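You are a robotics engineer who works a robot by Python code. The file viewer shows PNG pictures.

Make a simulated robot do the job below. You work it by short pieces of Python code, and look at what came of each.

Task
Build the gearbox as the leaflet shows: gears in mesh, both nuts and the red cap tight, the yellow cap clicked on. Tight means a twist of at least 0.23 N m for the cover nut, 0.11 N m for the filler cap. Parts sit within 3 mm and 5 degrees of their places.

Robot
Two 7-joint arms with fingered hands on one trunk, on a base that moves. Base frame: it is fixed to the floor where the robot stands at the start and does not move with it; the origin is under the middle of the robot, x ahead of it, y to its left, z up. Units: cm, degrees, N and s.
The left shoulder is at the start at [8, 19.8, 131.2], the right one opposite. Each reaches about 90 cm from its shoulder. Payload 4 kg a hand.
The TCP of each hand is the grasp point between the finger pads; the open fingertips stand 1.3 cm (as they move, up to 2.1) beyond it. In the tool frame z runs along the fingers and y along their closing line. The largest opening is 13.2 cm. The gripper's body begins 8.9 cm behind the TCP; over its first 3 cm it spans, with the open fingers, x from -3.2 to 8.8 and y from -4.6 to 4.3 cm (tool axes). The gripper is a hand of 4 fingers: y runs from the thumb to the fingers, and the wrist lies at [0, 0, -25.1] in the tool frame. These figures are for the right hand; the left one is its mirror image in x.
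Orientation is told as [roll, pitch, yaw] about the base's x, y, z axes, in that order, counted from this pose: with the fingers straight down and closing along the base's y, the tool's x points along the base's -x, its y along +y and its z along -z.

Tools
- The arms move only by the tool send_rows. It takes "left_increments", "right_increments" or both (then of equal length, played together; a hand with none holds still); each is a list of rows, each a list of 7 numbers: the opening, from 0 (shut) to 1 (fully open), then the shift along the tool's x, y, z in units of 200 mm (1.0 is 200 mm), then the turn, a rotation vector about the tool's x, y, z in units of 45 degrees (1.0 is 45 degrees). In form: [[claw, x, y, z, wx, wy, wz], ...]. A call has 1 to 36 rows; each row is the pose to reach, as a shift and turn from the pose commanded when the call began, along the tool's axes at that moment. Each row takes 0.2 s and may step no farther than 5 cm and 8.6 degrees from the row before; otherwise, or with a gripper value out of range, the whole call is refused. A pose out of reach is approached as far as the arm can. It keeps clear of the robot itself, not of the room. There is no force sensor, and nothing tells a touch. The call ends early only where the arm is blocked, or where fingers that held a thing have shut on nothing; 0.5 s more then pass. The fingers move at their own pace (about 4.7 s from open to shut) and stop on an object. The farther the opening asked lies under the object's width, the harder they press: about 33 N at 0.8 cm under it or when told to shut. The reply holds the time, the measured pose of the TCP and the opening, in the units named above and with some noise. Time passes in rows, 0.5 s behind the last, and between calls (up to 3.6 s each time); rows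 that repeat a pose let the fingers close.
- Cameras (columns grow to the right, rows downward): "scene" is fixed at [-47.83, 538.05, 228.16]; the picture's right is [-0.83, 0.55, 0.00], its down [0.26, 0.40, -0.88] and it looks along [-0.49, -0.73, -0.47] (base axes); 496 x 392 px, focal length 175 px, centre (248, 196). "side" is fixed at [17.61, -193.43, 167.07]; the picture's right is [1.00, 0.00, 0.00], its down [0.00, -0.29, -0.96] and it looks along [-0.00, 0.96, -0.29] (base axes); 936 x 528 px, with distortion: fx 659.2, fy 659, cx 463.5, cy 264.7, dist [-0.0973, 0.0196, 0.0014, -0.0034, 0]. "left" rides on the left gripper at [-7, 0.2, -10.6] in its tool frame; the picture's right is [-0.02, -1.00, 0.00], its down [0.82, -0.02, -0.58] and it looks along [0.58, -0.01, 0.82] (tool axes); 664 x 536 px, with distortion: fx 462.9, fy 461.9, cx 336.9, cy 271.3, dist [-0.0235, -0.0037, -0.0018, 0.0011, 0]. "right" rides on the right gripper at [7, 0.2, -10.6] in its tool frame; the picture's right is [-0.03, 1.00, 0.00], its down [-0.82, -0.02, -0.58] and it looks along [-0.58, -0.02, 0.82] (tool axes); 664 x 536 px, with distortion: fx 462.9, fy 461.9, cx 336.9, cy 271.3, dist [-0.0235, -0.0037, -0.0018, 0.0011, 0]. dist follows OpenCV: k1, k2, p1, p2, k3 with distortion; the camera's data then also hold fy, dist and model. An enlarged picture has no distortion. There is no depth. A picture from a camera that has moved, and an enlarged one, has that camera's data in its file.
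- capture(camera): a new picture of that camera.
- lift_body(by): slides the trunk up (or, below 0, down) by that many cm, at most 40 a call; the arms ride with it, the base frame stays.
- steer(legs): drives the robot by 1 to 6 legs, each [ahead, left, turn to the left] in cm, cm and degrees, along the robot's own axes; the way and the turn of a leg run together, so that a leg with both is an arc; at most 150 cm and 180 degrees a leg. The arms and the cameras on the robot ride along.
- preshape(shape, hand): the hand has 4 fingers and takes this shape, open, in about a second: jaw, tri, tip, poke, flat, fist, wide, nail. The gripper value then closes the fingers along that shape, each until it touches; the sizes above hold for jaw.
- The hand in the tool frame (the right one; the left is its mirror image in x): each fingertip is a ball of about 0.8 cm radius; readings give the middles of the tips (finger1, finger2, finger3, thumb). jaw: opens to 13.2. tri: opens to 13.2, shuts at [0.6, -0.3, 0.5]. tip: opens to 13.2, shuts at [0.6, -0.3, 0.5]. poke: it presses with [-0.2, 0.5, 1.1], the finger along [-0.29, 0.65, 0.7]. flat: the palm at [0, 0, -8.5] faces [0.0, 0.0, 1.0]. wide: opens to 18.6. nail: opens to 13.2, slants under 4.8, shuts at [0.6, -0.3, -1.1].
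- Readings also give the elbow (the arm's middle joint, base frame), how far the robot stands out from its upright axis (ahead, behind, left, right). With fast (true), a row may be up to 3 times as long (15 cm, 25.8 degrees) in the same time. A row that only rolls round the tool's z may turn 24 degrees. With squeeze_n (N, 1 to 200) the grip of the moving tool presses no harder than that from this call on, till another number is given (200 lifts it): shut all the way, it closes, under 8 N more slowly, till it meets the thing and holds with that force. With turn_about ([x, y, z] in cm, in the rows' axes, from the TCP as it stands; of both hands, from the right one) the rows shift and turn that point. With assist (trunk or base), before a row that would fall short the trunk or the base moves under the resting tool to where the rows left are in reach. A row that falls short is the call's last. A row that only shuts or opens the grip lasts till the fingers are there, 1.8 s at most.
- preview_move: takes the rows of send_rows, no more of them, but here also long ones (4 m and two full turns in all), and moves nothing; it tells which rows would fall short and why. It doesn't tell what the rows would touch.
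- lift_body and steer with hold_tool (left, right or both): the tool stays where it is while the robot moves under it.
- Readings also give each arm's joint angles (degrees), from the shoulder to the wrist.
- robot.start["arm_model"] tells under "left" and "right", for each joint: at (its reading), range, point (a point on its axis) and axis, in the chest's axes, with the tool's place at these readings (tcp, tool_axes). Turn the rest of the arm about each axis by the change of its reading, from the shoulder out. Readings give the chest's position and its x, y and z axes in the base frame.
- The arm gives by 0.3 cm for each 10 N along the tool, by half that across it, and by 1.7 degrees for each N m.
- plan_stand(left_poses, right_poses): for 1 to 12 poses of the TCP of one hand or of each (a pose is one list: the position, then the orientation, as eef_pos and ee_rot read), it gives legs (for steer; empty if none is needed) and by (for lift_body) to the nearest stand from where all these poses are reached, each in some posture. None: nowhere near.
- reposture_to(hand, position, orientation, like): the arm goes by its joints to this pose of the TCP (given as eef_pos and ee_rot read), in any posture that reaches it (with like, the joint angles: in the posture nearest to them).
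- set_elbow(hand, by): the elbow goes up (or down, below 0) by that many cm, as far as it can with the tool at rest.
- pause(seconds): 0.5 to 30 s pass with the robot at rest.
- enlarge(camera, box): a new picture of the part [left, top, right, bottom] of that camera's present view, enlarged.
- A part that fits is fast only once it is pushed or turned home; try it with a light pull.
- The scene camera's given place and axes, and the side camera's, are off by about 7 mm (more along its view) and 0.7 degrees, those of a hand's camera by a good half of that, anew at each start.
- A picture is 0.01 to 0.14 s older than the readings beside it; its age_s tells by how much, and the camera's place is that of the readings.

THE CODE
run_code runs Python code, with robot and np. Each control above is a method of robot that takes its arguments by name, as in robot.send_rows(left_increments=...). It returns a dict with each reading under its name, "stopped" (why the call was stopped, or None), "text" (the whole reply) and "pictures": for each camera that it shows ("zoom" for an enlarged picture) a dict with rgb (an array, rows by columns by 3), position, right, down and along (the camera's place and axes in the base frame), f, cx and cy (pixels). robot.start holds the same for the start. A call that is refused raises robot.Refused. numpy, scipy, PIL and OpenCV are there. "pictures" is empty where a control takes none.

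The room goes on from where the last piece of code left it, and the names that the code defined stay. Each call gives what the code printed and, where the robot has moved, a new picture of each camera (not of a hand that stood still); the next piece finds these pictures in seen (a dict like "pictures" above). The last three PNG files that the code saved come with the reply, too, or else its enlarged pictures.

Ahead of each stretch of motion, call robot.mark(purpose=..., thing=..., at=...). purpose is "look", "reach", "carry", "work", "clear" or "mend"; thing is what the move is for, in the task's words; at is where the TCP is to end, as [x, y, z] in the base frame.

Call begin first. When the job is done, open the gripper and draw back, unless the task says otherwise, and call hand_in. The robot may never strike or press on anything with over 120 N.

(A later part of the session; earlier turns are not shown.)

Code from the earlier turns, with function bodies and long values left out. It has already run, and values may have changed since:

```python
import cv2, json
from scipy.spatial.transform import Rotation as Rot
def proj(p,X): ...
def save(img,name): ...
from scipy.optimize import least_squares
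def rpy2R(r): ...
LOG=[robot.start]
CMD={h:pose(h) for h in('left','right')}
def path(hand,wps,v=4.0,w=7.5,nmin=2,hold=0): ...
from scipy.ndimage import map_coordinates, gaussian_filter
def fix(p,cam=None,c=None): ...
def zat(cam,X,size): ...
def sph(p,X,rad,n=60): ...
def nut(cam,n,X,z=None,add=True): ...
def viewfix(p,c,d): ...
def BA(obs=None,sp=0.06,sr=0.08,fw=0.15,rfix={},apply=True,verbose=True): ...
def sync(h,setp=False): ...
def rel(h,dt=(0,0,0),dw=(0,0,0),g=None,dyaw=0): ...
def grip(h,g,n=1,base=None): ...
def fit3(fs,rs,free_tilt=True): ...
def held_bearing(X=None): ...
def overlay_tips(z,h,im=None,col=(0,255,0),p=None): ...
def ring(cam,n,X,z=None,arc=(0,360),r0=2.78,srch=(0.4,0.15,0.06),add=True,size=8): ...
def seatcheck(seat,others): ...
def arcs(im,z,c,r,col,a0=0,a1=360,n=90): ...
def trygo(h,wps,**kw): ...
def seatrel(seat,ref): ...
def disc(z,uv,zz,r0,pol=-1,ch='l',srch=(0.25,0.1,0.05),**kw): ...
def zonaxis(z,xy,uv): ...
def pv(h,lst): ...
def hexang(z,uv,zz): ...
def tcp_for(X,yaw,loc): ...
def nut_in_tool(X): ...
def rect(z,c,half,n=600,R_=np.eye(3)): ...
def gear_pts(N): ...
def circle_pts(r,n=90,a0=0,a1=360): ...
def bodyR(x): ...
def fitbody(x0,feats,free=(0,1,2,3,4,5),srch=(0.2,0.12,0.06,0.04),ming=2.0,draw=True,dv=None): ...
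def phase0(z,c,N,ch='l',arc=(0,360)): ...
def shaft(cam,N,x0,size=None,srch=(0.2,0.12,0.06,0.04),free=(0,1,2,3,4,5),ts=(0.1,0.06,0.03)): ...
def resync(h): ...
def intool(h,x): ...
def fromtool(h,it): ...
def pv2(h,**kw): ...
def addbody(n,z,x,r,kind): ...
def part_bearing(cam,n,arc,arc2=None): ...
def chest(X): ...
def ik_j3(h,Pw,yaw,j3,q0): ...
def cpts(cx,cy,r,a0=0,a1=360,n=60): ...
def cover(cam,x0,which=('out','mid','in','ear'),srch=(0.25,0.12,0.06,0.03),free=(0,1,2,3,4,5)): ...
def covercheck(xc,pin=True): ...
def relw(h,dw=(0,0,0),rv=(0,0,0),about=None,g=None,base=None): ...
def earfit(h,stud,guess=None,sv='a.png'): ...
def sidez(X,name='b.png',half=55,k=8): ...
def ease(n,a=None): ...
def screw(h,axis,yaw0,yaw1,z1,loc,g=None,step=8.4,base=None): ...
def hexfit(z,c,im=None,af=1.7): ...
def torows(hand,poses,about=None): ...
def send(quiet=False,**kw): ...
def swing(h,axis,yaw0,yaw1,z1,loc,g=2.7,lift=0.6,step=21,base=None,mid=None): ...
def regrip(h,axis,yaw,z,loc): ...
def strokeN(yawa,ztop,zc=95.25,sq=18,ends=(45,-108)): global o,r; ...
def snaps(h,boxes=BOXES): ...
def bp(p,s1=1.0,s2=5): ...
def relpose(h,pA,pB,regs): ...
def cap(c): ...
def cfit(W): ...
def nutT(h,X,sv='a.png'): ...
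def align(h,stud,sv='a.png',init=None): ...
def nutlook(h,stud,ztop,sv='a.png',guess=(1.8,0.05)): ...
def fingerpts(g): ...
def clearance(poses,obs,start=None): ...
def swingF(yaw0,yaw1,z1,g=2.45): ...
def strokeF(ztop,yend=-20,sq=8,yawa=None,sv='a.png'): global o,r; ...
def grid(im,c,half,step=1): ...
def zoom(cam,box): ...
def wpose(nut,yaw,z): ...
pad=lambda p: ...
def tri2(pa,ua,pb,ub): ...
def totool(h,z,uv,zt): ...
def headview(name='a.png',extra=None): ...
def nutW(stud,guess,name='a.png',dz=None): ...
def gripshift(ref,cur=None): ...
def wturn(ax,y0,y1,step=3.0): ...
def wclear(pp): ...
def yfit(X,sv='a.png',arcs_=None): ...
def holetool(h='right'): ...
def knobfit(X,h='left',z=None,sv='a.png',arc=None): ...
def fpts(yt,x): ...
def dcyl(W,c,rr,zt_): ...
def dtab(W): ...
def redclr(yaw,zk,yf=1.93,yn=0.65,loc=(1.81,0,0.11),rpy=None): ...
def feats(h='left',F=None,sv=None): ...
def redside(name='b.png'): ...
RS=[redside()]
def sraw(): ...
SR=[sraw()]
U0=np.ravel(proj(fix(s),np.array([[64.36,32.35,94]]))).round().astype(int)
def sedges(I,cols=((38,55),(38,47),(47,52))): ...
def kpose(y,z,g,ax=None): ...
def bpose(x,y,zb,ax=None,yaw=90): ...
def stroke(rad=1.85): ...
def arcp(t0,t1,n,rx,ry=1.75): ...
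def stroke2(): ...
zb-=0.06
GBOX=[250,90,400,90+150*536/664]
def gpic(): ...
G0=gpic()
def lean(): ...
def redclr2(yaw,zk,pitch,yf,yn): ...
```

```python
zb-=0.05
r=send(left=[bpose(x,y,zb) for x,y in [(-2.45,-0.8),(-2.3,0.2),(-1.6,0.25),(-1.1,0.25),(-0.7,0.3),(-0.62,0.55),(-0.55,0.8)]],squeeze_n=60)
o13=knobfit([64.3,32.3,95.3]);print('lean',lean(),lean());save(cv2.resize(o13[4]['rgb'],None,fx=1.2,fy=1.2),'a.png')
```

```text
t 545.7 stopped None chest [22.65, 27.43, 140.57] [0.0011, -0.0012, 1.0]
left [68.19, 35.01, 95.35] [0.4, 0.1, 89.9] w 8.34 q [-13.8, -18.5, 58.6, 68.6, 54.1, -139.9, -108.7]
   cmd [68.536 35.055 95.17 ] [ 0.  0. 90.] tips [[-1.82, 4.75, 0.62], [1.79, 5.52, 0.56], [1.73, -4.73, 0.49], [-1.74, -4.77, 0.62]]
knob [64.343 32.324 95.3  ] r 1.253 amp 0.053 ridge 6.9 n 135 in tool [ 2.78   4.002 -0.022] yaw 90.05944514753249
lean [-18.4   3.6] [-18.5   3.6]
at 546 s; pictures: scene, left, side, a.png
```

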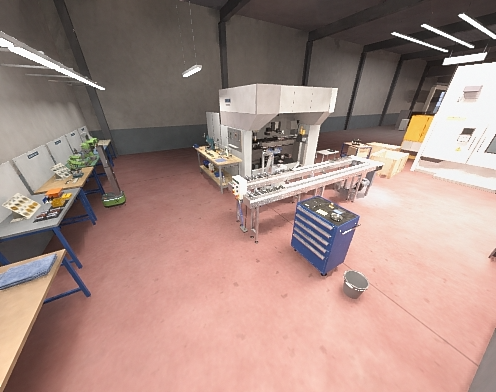

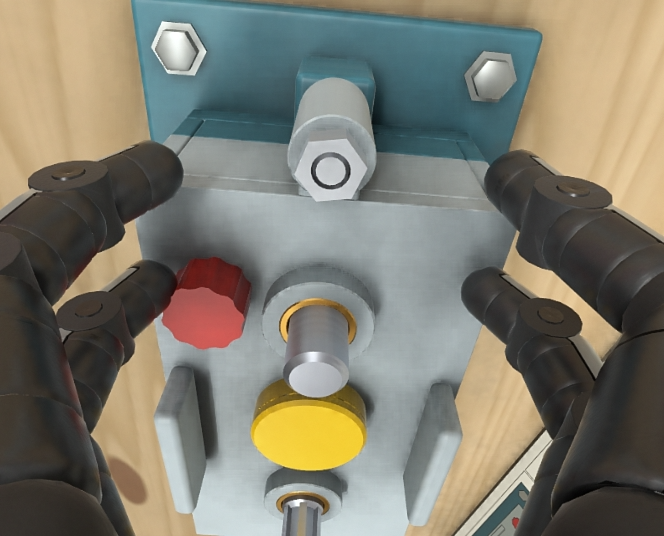

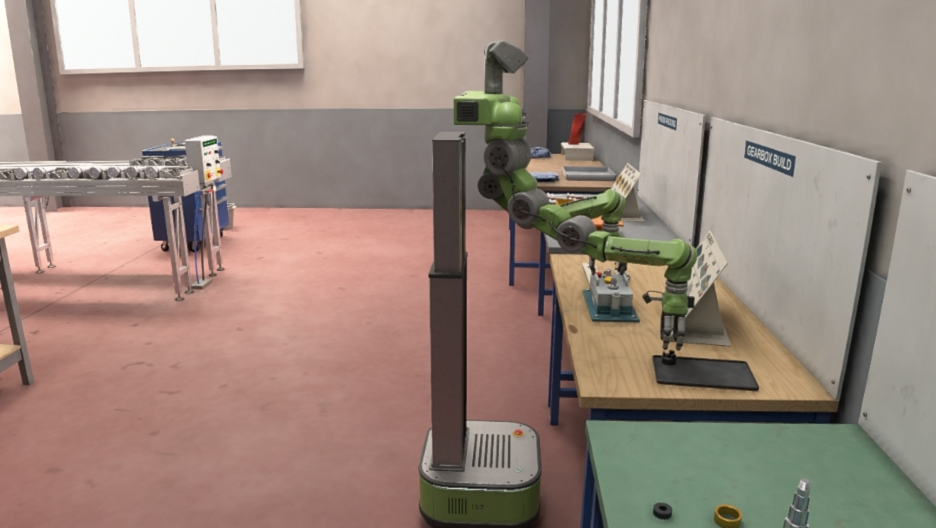

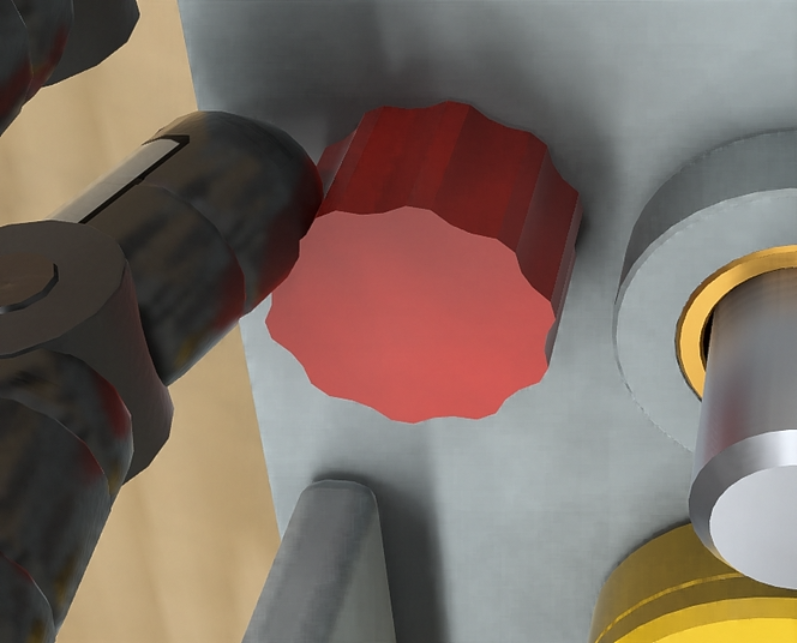

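```python
def sraw(n=6): return np.mean([zat('side',[64.36,32.35,94],7)['rgb'].astype(float) for _ in range(n)],0)
def sshift(I,J,box):
    x0,x1,y0,y1=box;A=I[U0[1]-55:U0[1]+25,U0[0]-45:U0[0]+45];Bm=J[U0[1]-55:U0[1]+25,U0[0]-45:U0[0]+45];yy,xx=np.mgrid[y0:y1,x0:x1]
    def res(d):
        out=[]
        for c in range(3):
            v=map_coordinates(Bm[...,c],[yy+d[0],xx],order=3).ravel();M=np.c_[A[y0:y1,x0:x1].reshape(-1,3),np.ones(v.size)];out.append(v-M@np.linalg.lstsq(M,v,rcond=None)[0])
        return np.concatenate(out)
    return round(least_squares(res,[0.01],diff_step=None).x[0],2)
SR.append(sraw());print(sedges(SR[-2]),sedges(SR[-1]))
for nm,bx in {'far':(47,62,24,35),'near':(44,62,36,46),'bottom':(50,63,60,70),'ref boss':(76,86,40,56),'ref tab':(36,48,70,79)}.items(): print(nm,sshift(SR[-3],SR[-2],bx),sshift(SR[-2],SR[-1],bx))
RS.append(redside(None));save(np.hstack(RS[-2:]),'b.png')
```

```text
[28.98 40.71 61.47 39.4 ] [28.97 40.76 61.08 39.33]
far 0.29 0.01
near 0.28 0.04
bottom 0.11 -0.07
ref boss 0.0 0.29
ref tab -0.02 -0.09
at 546 s; pictures: b.png
```

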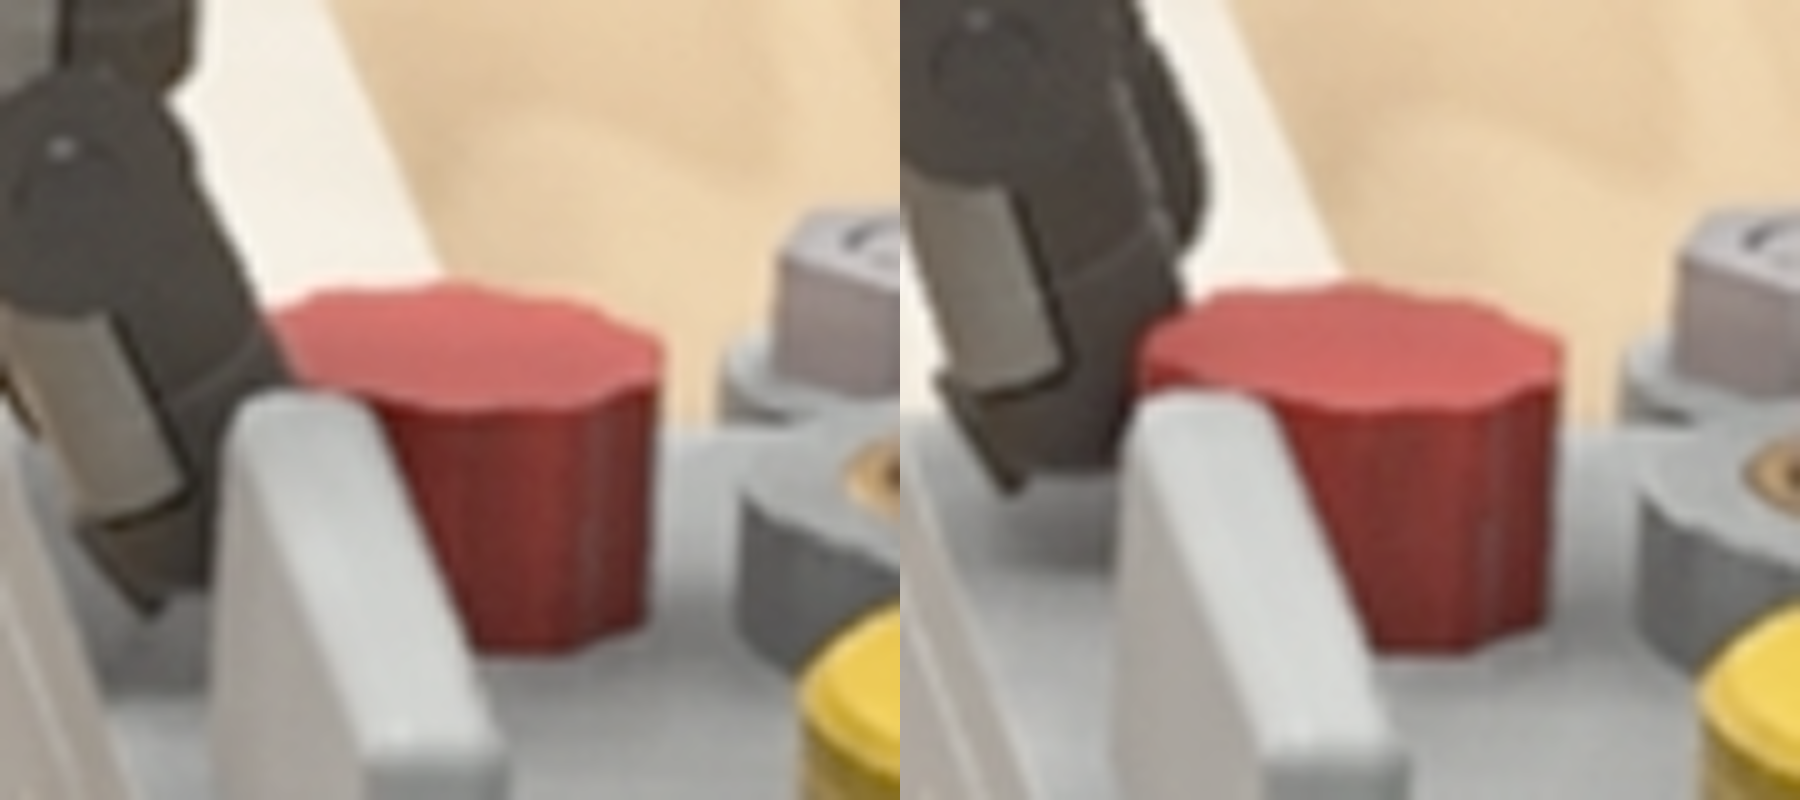

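```python
def tstep(pts):
    r=send(left=[bpose(x,y,zb) for x,y in pts],quiet=True);o=knobfit([64.3,32.3,95.3]);L=lean();t=np.array(r['left_fingertips'][1]);d=rpy2R([0,0,90])@(t-o[3])
    grav=np.array([pts[-1][0]+1.9,pts[-1][1]+1.6])*1.0;F=-(L-grav)/2.3
    print('tip',t,'ball rel',d,'r',np.hypot(*d[:2]),'ang',np.degrees(np.arctan2(d[1],d[0])),'lean',L,r['chest axes'][2],'F',F,'T cw',-(d[0]*F[1]-d[1]*F[0])/np.hypot(*d[:2])*0.012,'eef',r['left_eef_pos'],r['left_ee_rot'],CMD['left'][0]);save(cv2.resize(o[4]['rgb'],None,fx=1.2,fy=1.2),'a.png');return o
o14=tstep([(-0.3,0.8),(-0.05,0.8)])
```

```text
knob [64.381 32.328 95.3  ] r 1.242 amp 0.052 ridge 2.8 n 144 in tool [ 2.782  4.16  -0.202] yaw 89.49672808475992
tip [1.82 5.63 0.46] ball rel [-1.47   0.962 -0.662] r 1.7564486842811968 ang 146.803207333728 lean [-32.   10.1] [-0.0004, -0.0008, 1.0] F [14.717 -3.348] T cw 0.06307882592074511 eef [68.56, 35.19, 95.32] [0.6, 0.1, 89.4] [69.036 35.055 95.17 ]
at 547 s; pictures: scene, side, a.png
```

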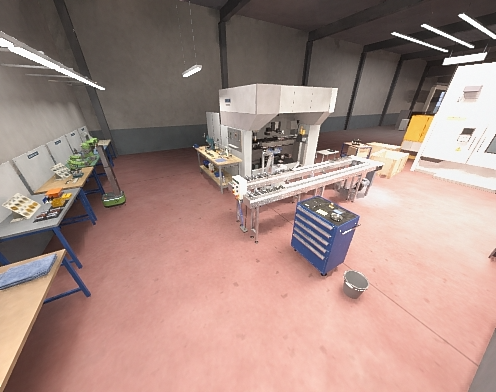

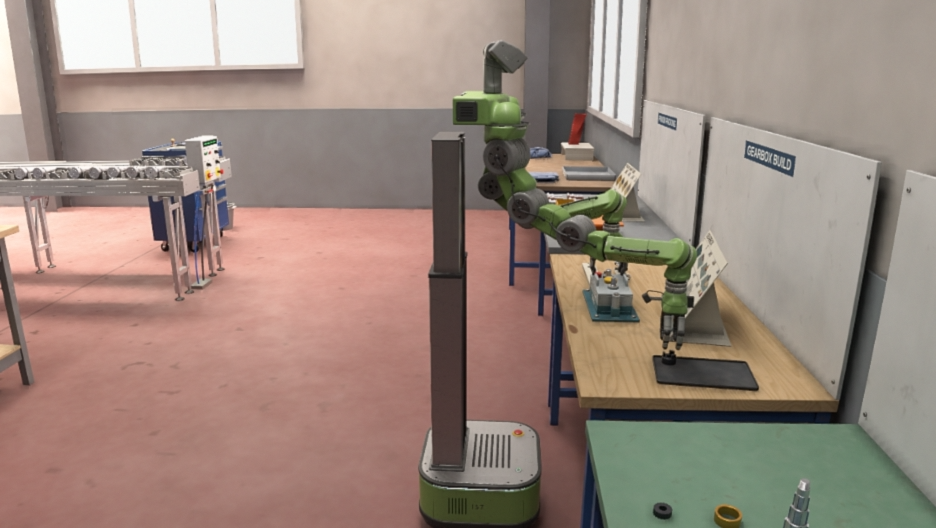

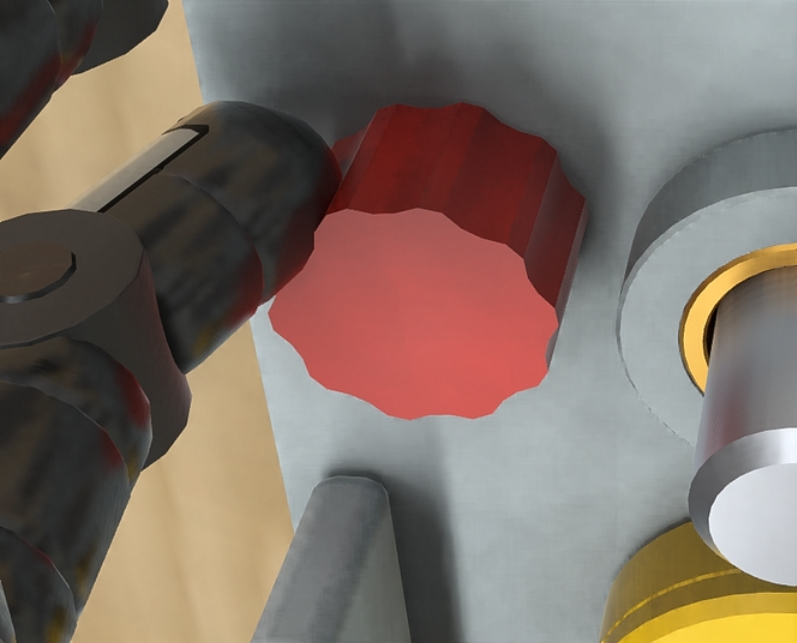

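```python
o15=tstep([(0.1,0.97),(0.25,1.15)])
```

```text
knob [64.506 32.173 95.3  ] r 1.528 amp 0.058 ridge 32.5 n 36 in tool [3.477 5.067 0.09 ] yaw 89.94310702764693
tip [1.81 2.29 0.21] ball rel [ 2.777  1.667 -0.12 ] r 3.238583804731755 ang 30.979432470582612 lean [16.2  7.2] [0.0034, -0.0005, 1.0] F [-6.109 -1.935] T cw -0.017826492261372645 eef [69.67, 35.62, 95.44] [0.3, 0.2, 89.8] [69.336 35.405 95.17 ]
at 548 s; pictures: scene, left, side, a.png
```

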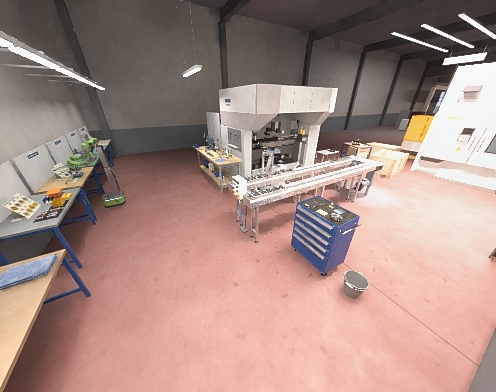

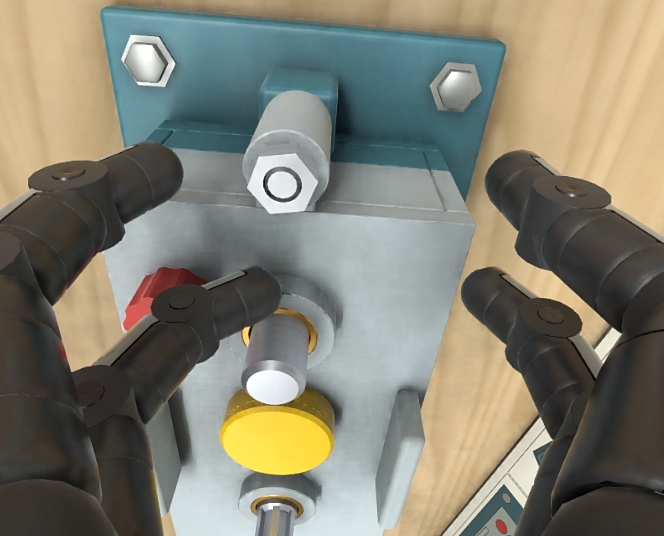

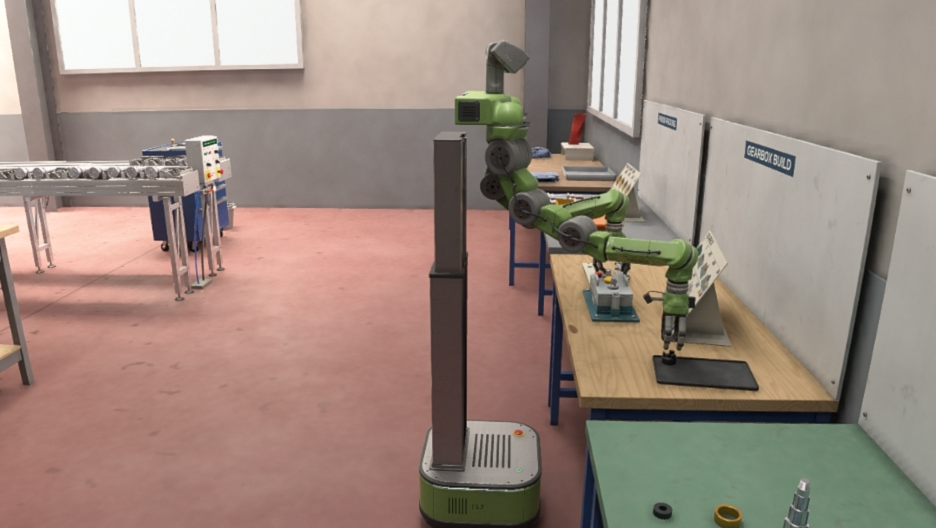

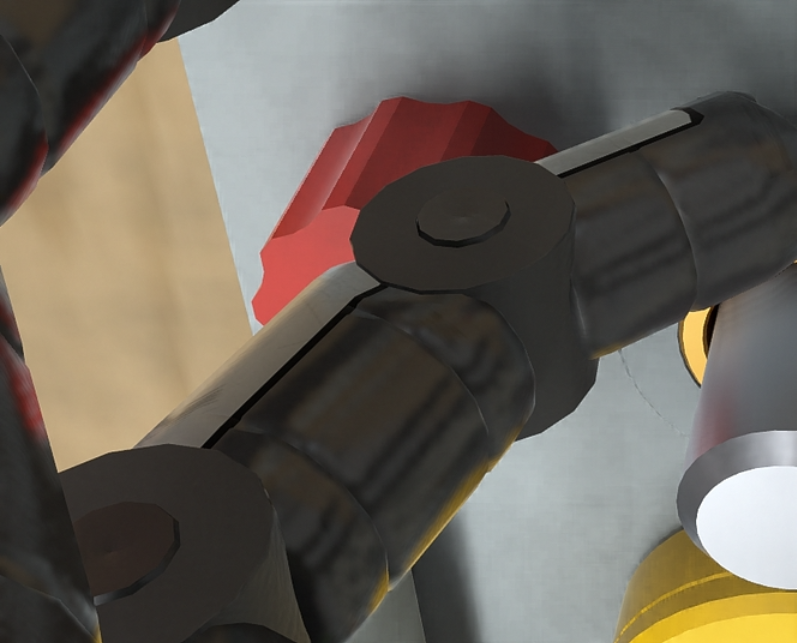

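```python
print(LOG[-1]['text'])
rr_=robot.capture(camera='left');print({k:rr_[k] for k in rr_ if k in('left_fingertips','left_width','chest axes','left_eef_pos')});save(rr_['pictures']['left']['rgb'],'a.png')
print(lean());RS.append(redside(None));save(np.hstack(RS[-2:]),'b.png')
```

```text
time_s: 547.5
left_eef_pos: [69.67, 35.62, 95.44]
left_ee_rot: [0.3, 0.2, 89.8]
left_width: 7.37
left_shape: jaw
left_fingertips: [[-1.82, 4.75, 0.62], [1.81, 2.29, 0.21], [1.73, -4.73, 0.49], [-1.81, -4.81, 0.62]]
left_joint angles: [-12.9, -16.3, 57.8, 67.2, 53.9, -139.7, -109.9]
left_elbow: [40.66, 44.04, 114.51]
right_eef_pos: [75.38, -21.83, 92.18]
right_ee_rot: [0.0, 0.2, -10.5]
right_width: 4.31
right_shape: jaw
right_fingertips: [[1.82, 3.09, 0.56], [-1.76, 3.08, 0.63], [-1.72, -3.07, 0.62], [1.75, -3.13, 0.62]]
right_joint angles: [28.8, 27.4, 29.0, 36.8, 142.4, 114.1, 30.3]
right_elbow: [49.54, -5.55, 119.41]
left joints allow a turn about the tool's z of: [80.0, -290.0]
trunk travel left (down, up): [-81.6, 2.4]
robot x, y, heading: [22.15, 27.65, -3.4]
stands out: [61.9, 27.5, 27.9, 52.7]
chest position: [22.91, 27.46, 140.68]
chest axes: [[0.9979, -0.0643, -0.0034], [0.0643, 0.9979, 0.0003], [0.0034, -0.0005, 1.0]]
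{}
[16.3  7.2]
at 548 s; pictures: a.png, b.png
```

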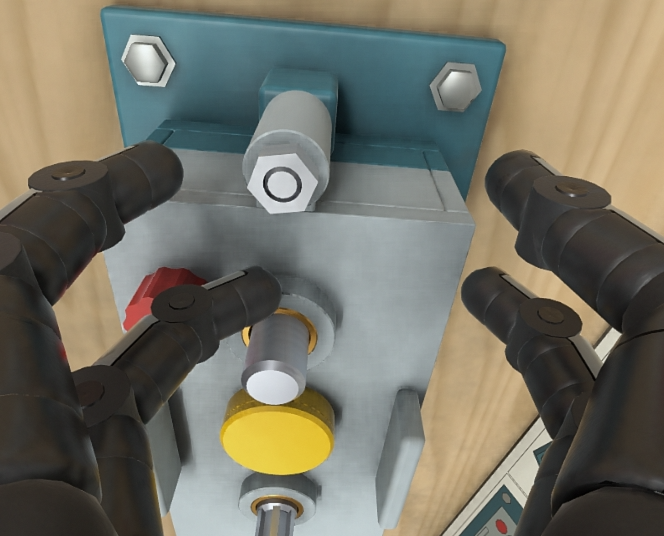

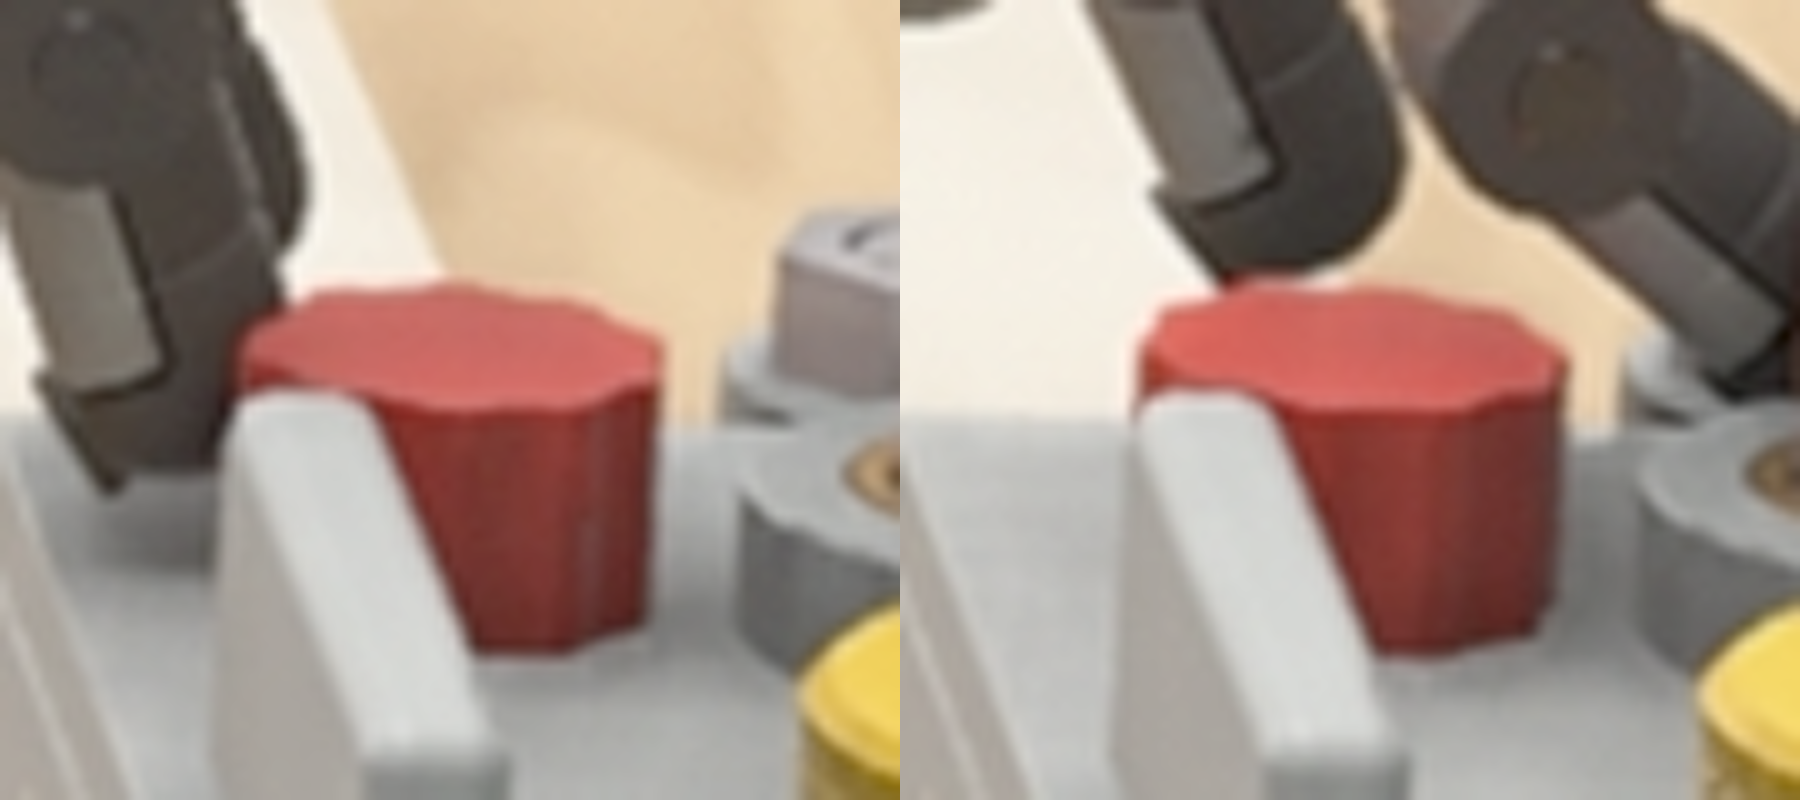

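```python
p0,R0_=CMD['left'];AX=np.array([64.26,32.36])
T=kpose(141,98.5,3.0)[0]
A=[(p0+[0,0.3,0.8],R0_,8/13.2),(p0+[0,0.3,2.2],R0_,8/13.2),(p0+[0,0.3,3.2],R0_,8/13.2)]
Pu=p0+[0,0.3,3.4]
for u in ease(9): A.append((Pu*(1-u)+T*u,rpy2R([0,0,90+51*u]),3/13.2))
robot.mark(purpose='reach',thing='red cap',at=[float(x) for x in kpose(141,95.4,3)[0]])
r=send(left=A,squeeze_n=20)
a,b,_=sync('left');o16=knobfit([64.3,32.35,95.3])
```

```text
t 550.5 stopped None chest [22.84, 27.39, 140.61] [0.002, -0.0011, 1.0]
left [62.89, 33.42, 98.7] [0.0, -0.1, 141.0] w 2.99 q [-19.4, -37.5, 79.2, 67.6, 54.5, -140.7, -51.4]
   cmd [62.856 33.51  98.5  ] [  0.   0. 141.] tips [[-1.78, 2.32, 0.56], [1.83, 2.31, 0.49], [1.73, -2.37, 0.5], [-1.83, -2.19, 0.54]]
sync left cam [62.918 33.558 98.512] [  0.089  -0.065 141.03 ] read [62.89 33.42 98.7 ] cam-cmd [0.063 0.048 0.012]
knob [64.244 32.373 95.3  ] r 1.25 amp 0.053 ridge 33.0 n 166 in tool [1.779 0.083 3.21 ] yaw 141.03028016929167
at 550 s; pictures: scene, left, side, a.png
```

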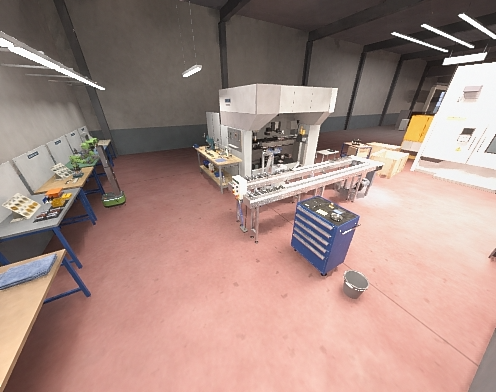

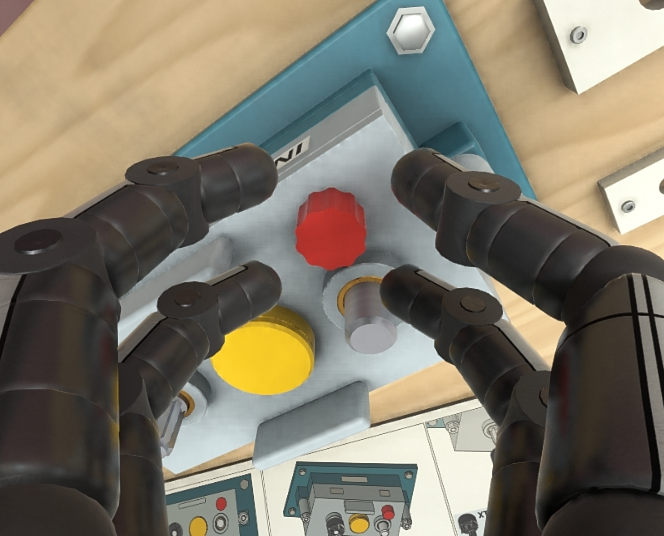

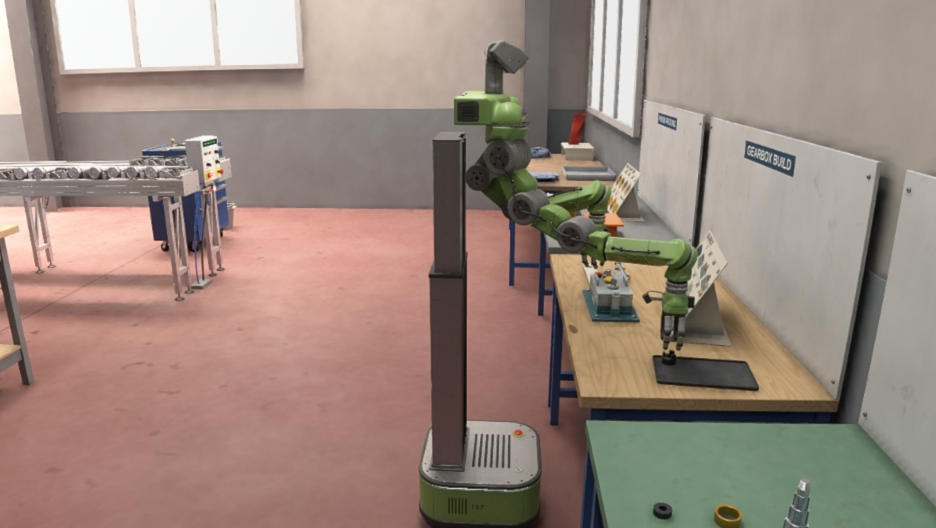

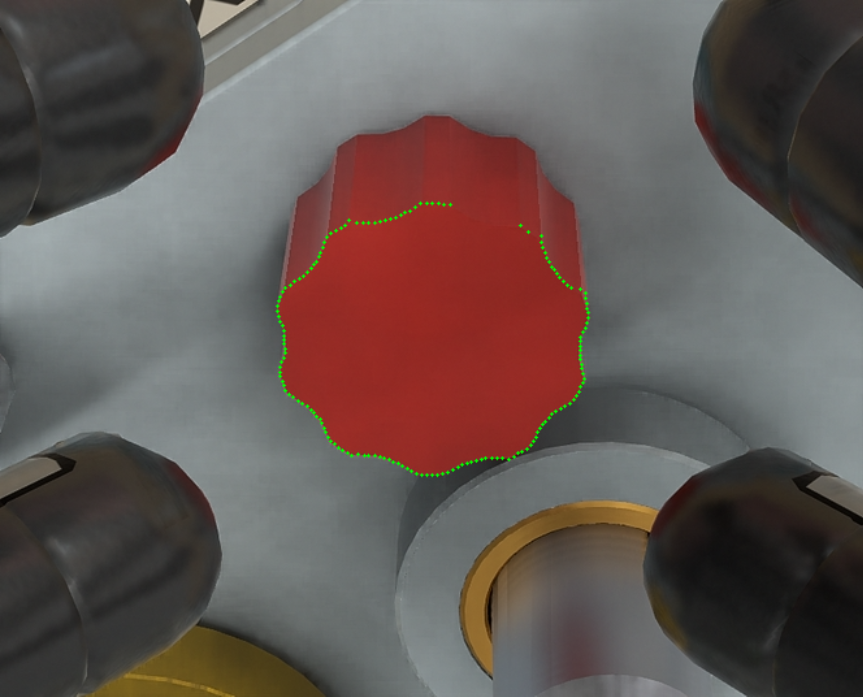

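```python
p0,R0_=CMD['left'];K=p0+R0_@np.array([1.78,0.07,3.21]);AX=K[:2];zt_=K[2]+0.0;print(K)
B=path('left',[(kpose(141,zt_,3)[0],141,3.0)],v=0.8)
r=send(left=B)
o17=knobfit([64.3,32.35,95.3])
```

```text
[64.195 32.335 95.29 ]
t 551.9 stopped None chest [22.84, 27.41, 140.61] [0.002, -0.001, 1.0]
left [62.8, 33.51, 95.41] [0.1, 0.0, 140.8] w 2.99 q [-19.4, -35.6, 72.7, 68.8, 50.0, -134.4, -56.1]
   cmd [62.791 33.485 95.29 ] [  0.   0. 141.] tips [[-1.78, 2.32, 0.56], [1.83, 2.31, 0.49], [1.73, -2.37, 0.5], [-1.83, -2.19, 0.54]]
knob [64.135 32.425 95.3  ] r 1.237 amp 0.052 ridge 33.0 n 157 in tool [ 1.778  0.014 -0.125] yaw 140.8756218241622
at 552 s; pictures: scene, left, side, a.png
```

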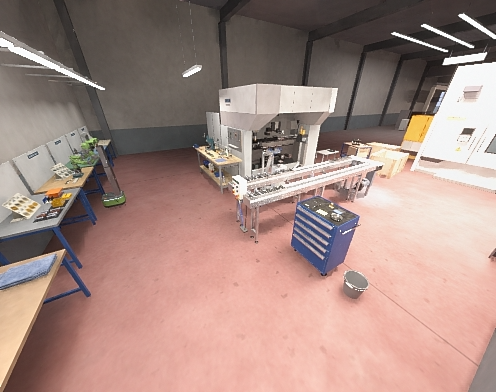

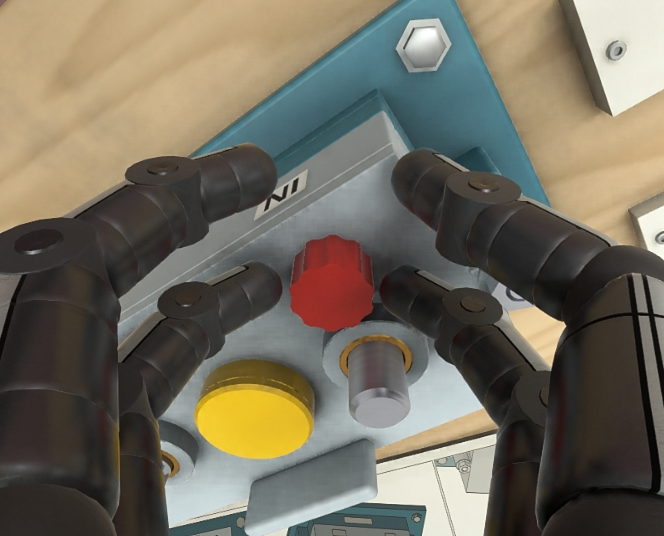

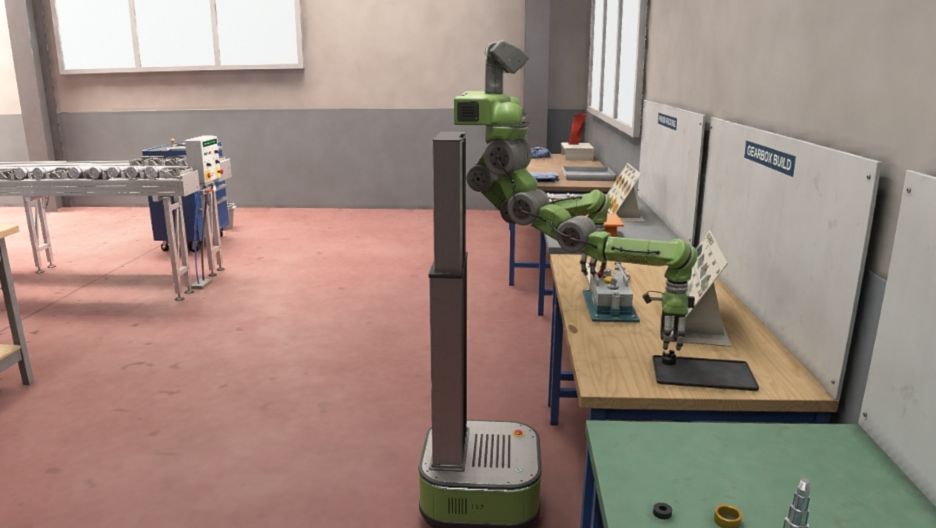

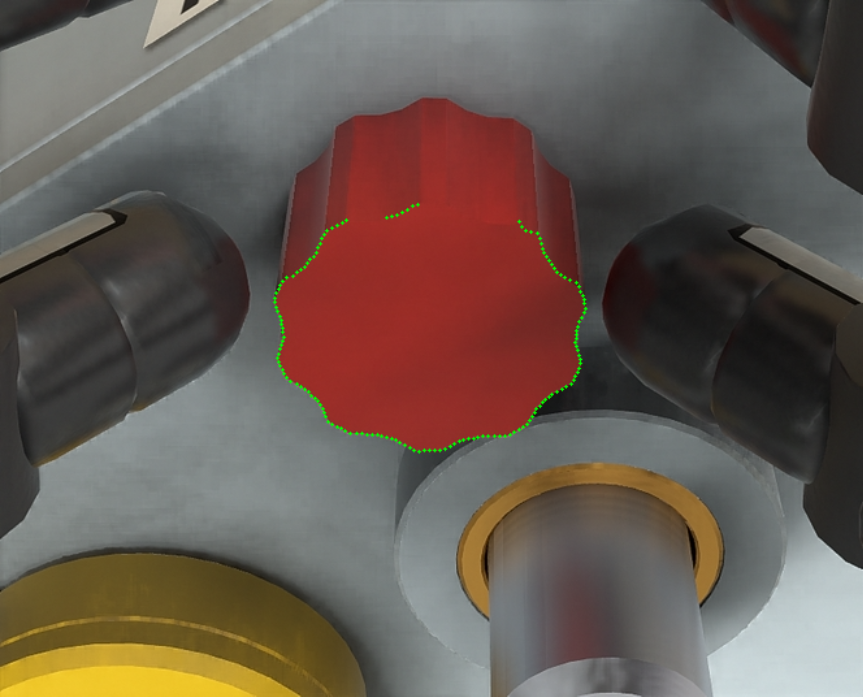

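```python
p0,R0_=CMD['left'];AX=(p0+R0_@np.array([1.89,0.02,0]))[:2]
robot.mark(purpose='work',thing='red cap',at=[float(x) for x in kpose(121,zt_,0)[0]])
r=send(left=[kpose(141,zt_,2.7)]+[kpose(141,zt_,0)]*3,squeeze_n=24)
o18=knobfit([64.3,32.35,95.25],sv='b.png');G0=gpic()
t=np.array(r['left_fingertips'])
if abs(t[1,0]-1.8)<0.3 and abs(t[2,0]-1.8)<0.3 and t[1,1]-t[2,1]>3.1:
    r=send(left=[kpose(y,zt_,0) for y in 141-20*ease(6)])
    o19=knobfit([64.3,32.35,95.25]);print(lean())
```

```text
t 558.0 stopped None chest [22.86, 27.41, 140.61] [0.0021, -0.001, 1.0]
left [62.87, 33.3, 95.32] [0.0, 0.0, 140.9] w 2.27 q [-19.6, -35.1, 72.6, 68.5, 49.9, -134.3, -55.9]
   cmd [62.843 33.43  95.29 ] [  0.   0. 141.] tips [[-1.83, 0.25, -0.18], [1.77, 1.68, 0.42], [1.87, -1.8, 0.39], [-1.77, -0.9, 0.04]]
knob [64.418 32.265 95.25 ] r 1.271 amp 0.053 ridge 32.9 n 128 in tool [1.862 0.004 0.123] yaw 140.90617097614086
t 560.2 stopped None chest [22.83, 27.37, 140.6] [0.0019, -0.0013, 1.0]
left [63.42, 33.68, 95.5] [0.1, 0.0, 121.3] w 2.52 q [-18.5, -32.7, 69.4, 70.4, 51.4, -136.3, -75.2]
   cmd [63.321 33.841 95.29 ] [  0.   0. 121.] tips [[-1.82, 0.95, 0.09], [1.8, 1.85, 0.35], [1.87, -1.68, 0.43], [-1.77, -1.39, 0.16]]
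knob [64.284 32.331 95.25 ] r 1.243 amp 0.052 ridge 28.2 n 154 in tool [ 1.608  0.068 -0.017] yaw 121.41063253916069
[ 4.7 -4.7]
at 561 s; pictures: scene, left, side, b.png, a.png
```

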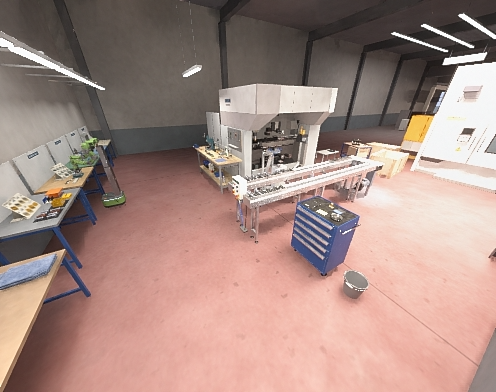

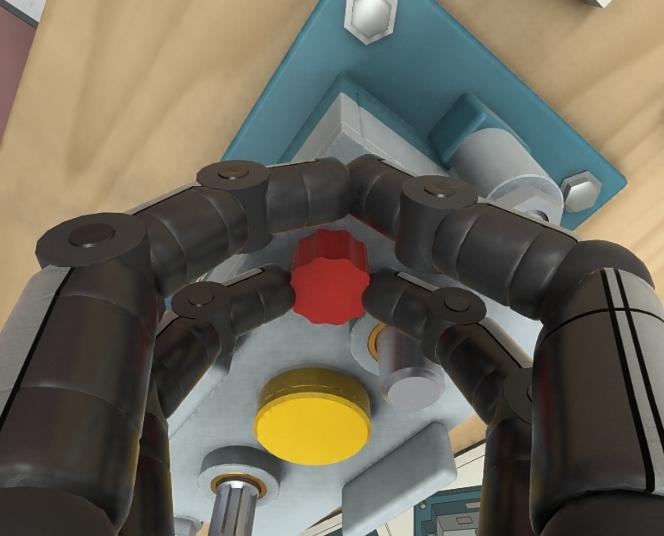

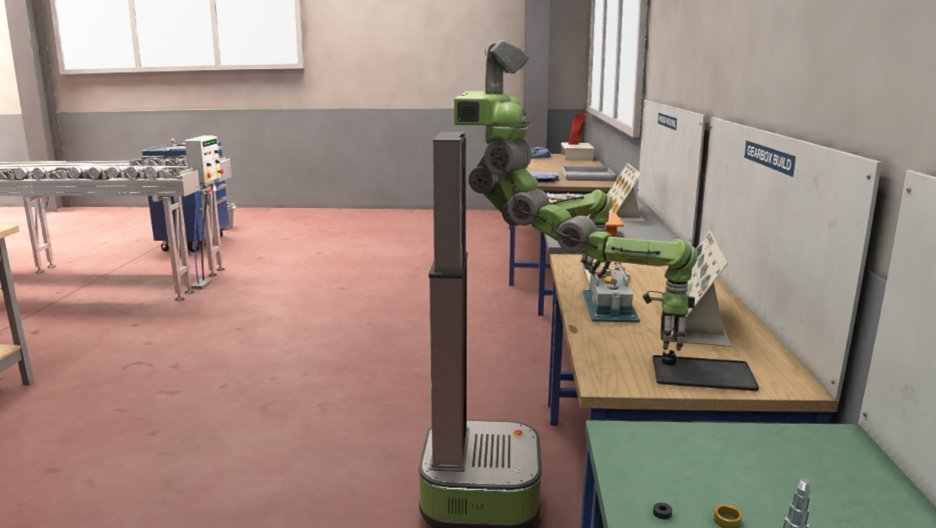

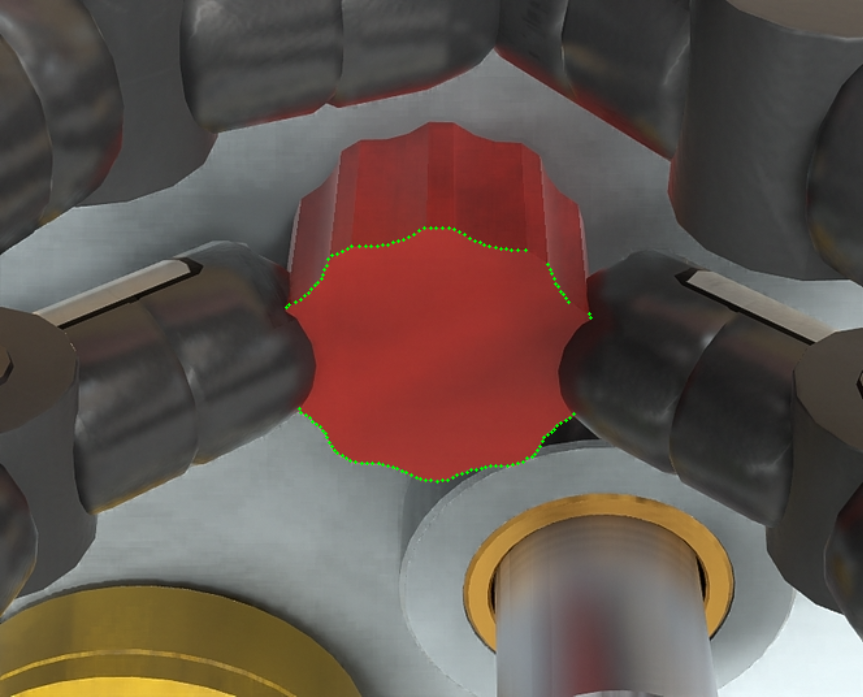

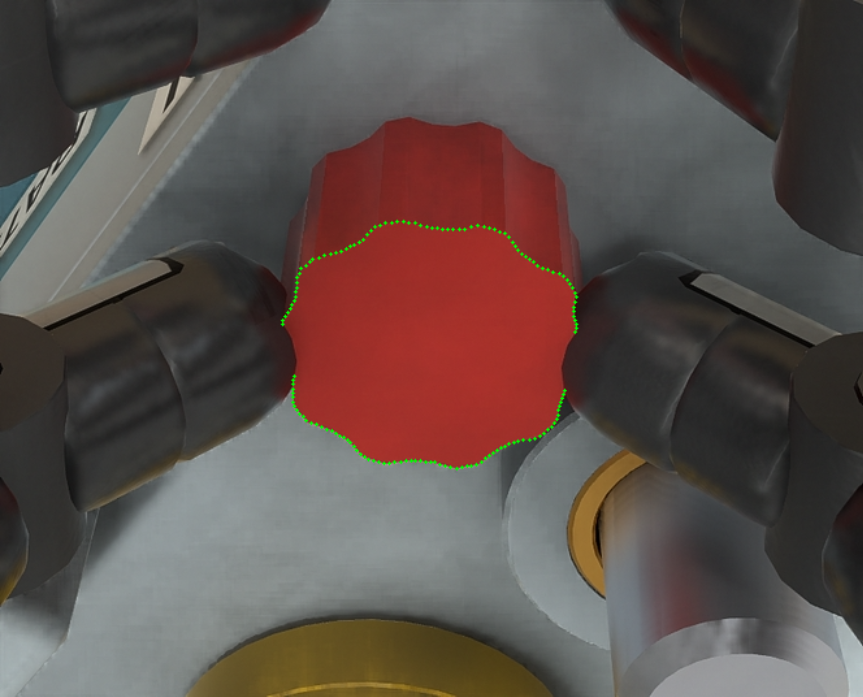

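```python
B=[kpose(121,zt_+0.15,2.9)]*2+[kpose(y,zt_+0.15*(1-u),3.0) for u in ease(4) for y in [121+21*u]]
r=send(left=B)
o20=knobfit([64.3,32.35,95.25])
```

```text
t 564.3 stopped None chest [22.61, 27.59, 140.63] [0.0012, -0.0004, 1.0]
left [62.74, 33.4, 95.47] [0.1, 0.2, 141.8] w 3.08 q [-19.5, -36.0, 73.6, 68.2, 49.6, -133.6, -55.5]
   cmd [62.823 33.406 95.29 ] [  0.   0. 142.] tips [[-1.86, 2.35, 0.49], [1.77, 2.3, 0.53], [1.77, -2.36, 0.46], [-1.84, -2.31, 0.58]]
knob [64.43  32.304 95.25 ] r 1.264 amp 0.052 ridge 28.2 n 158 in tool [ 1.969 -0.007  0.21 ] yaw 141.85231445910293
at 564 s; pictures: scene, left, side, a.png
```

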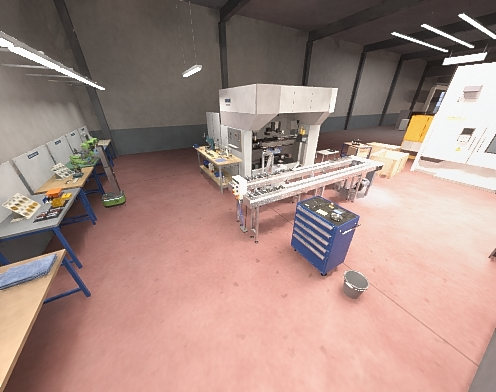

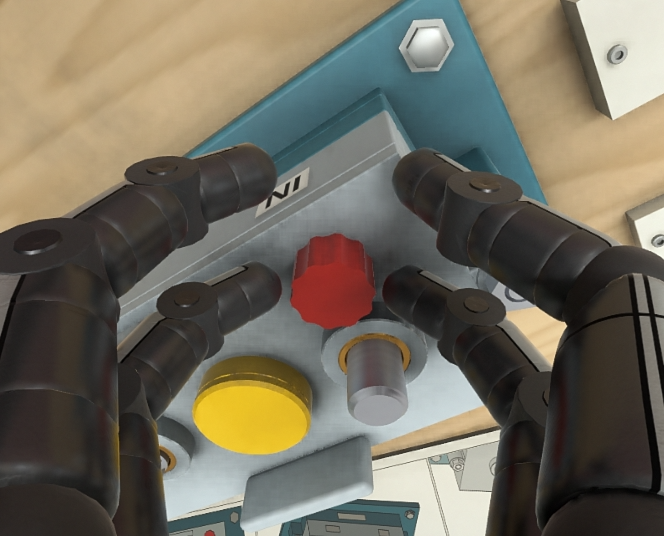

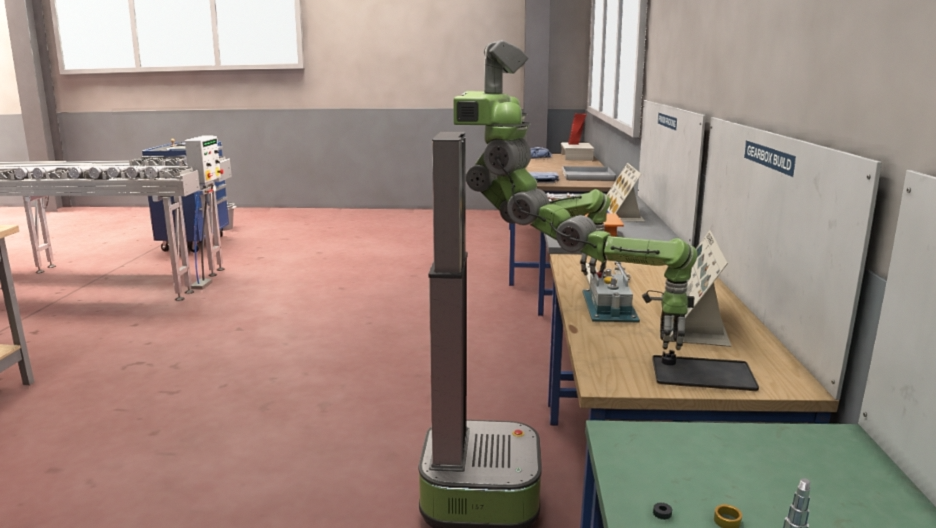

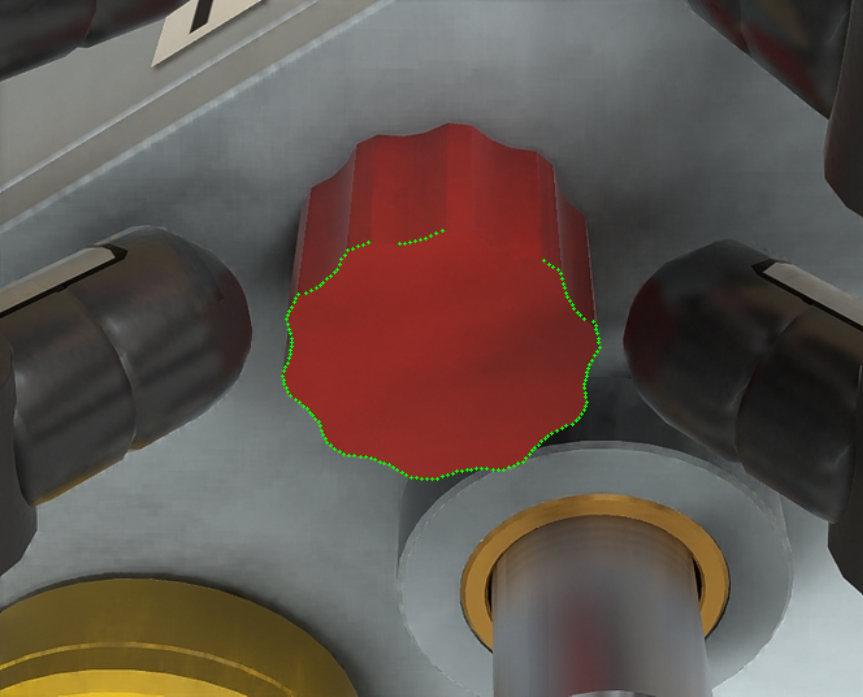

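```python
r=send(left=[kpose(142,zt_-0.05,2.6)]+[kpose(142,zt_-0.05,1.3)]*3,squeeze_n=200)
o21=knobfit([64.3,32.35,95.25]);G0=gpic()
```

```text
t 570.7 stopped None chest [22.8, 27.38, 140.5] [0.002, -0.0011, 1.0]
left [63.03, 33.28, 95.5] [0.1, 0.1, 141.8] w 2.28 q [-19.6, -35.8, 73.4, 68.1, 49.4, -133.5, -55.5]
   cmd [62.823 33.406 95.24 ] [  0.   0. 142.] tips [[-1.82, 0.19, -0.14], [1.85, 1.71, 0.42], [1.76, -1.82, 0.42], [-1.83, -1.01, -0.05]]
knob [64.34  32.348 95.25 ] r 1.263 amp 0.051 ridge 28.3 n 123 in tool [ 1.796 -0.042  0.076] yaw 141.9607024256454
at 571 s; pictures: scene, left, side, a.png
```

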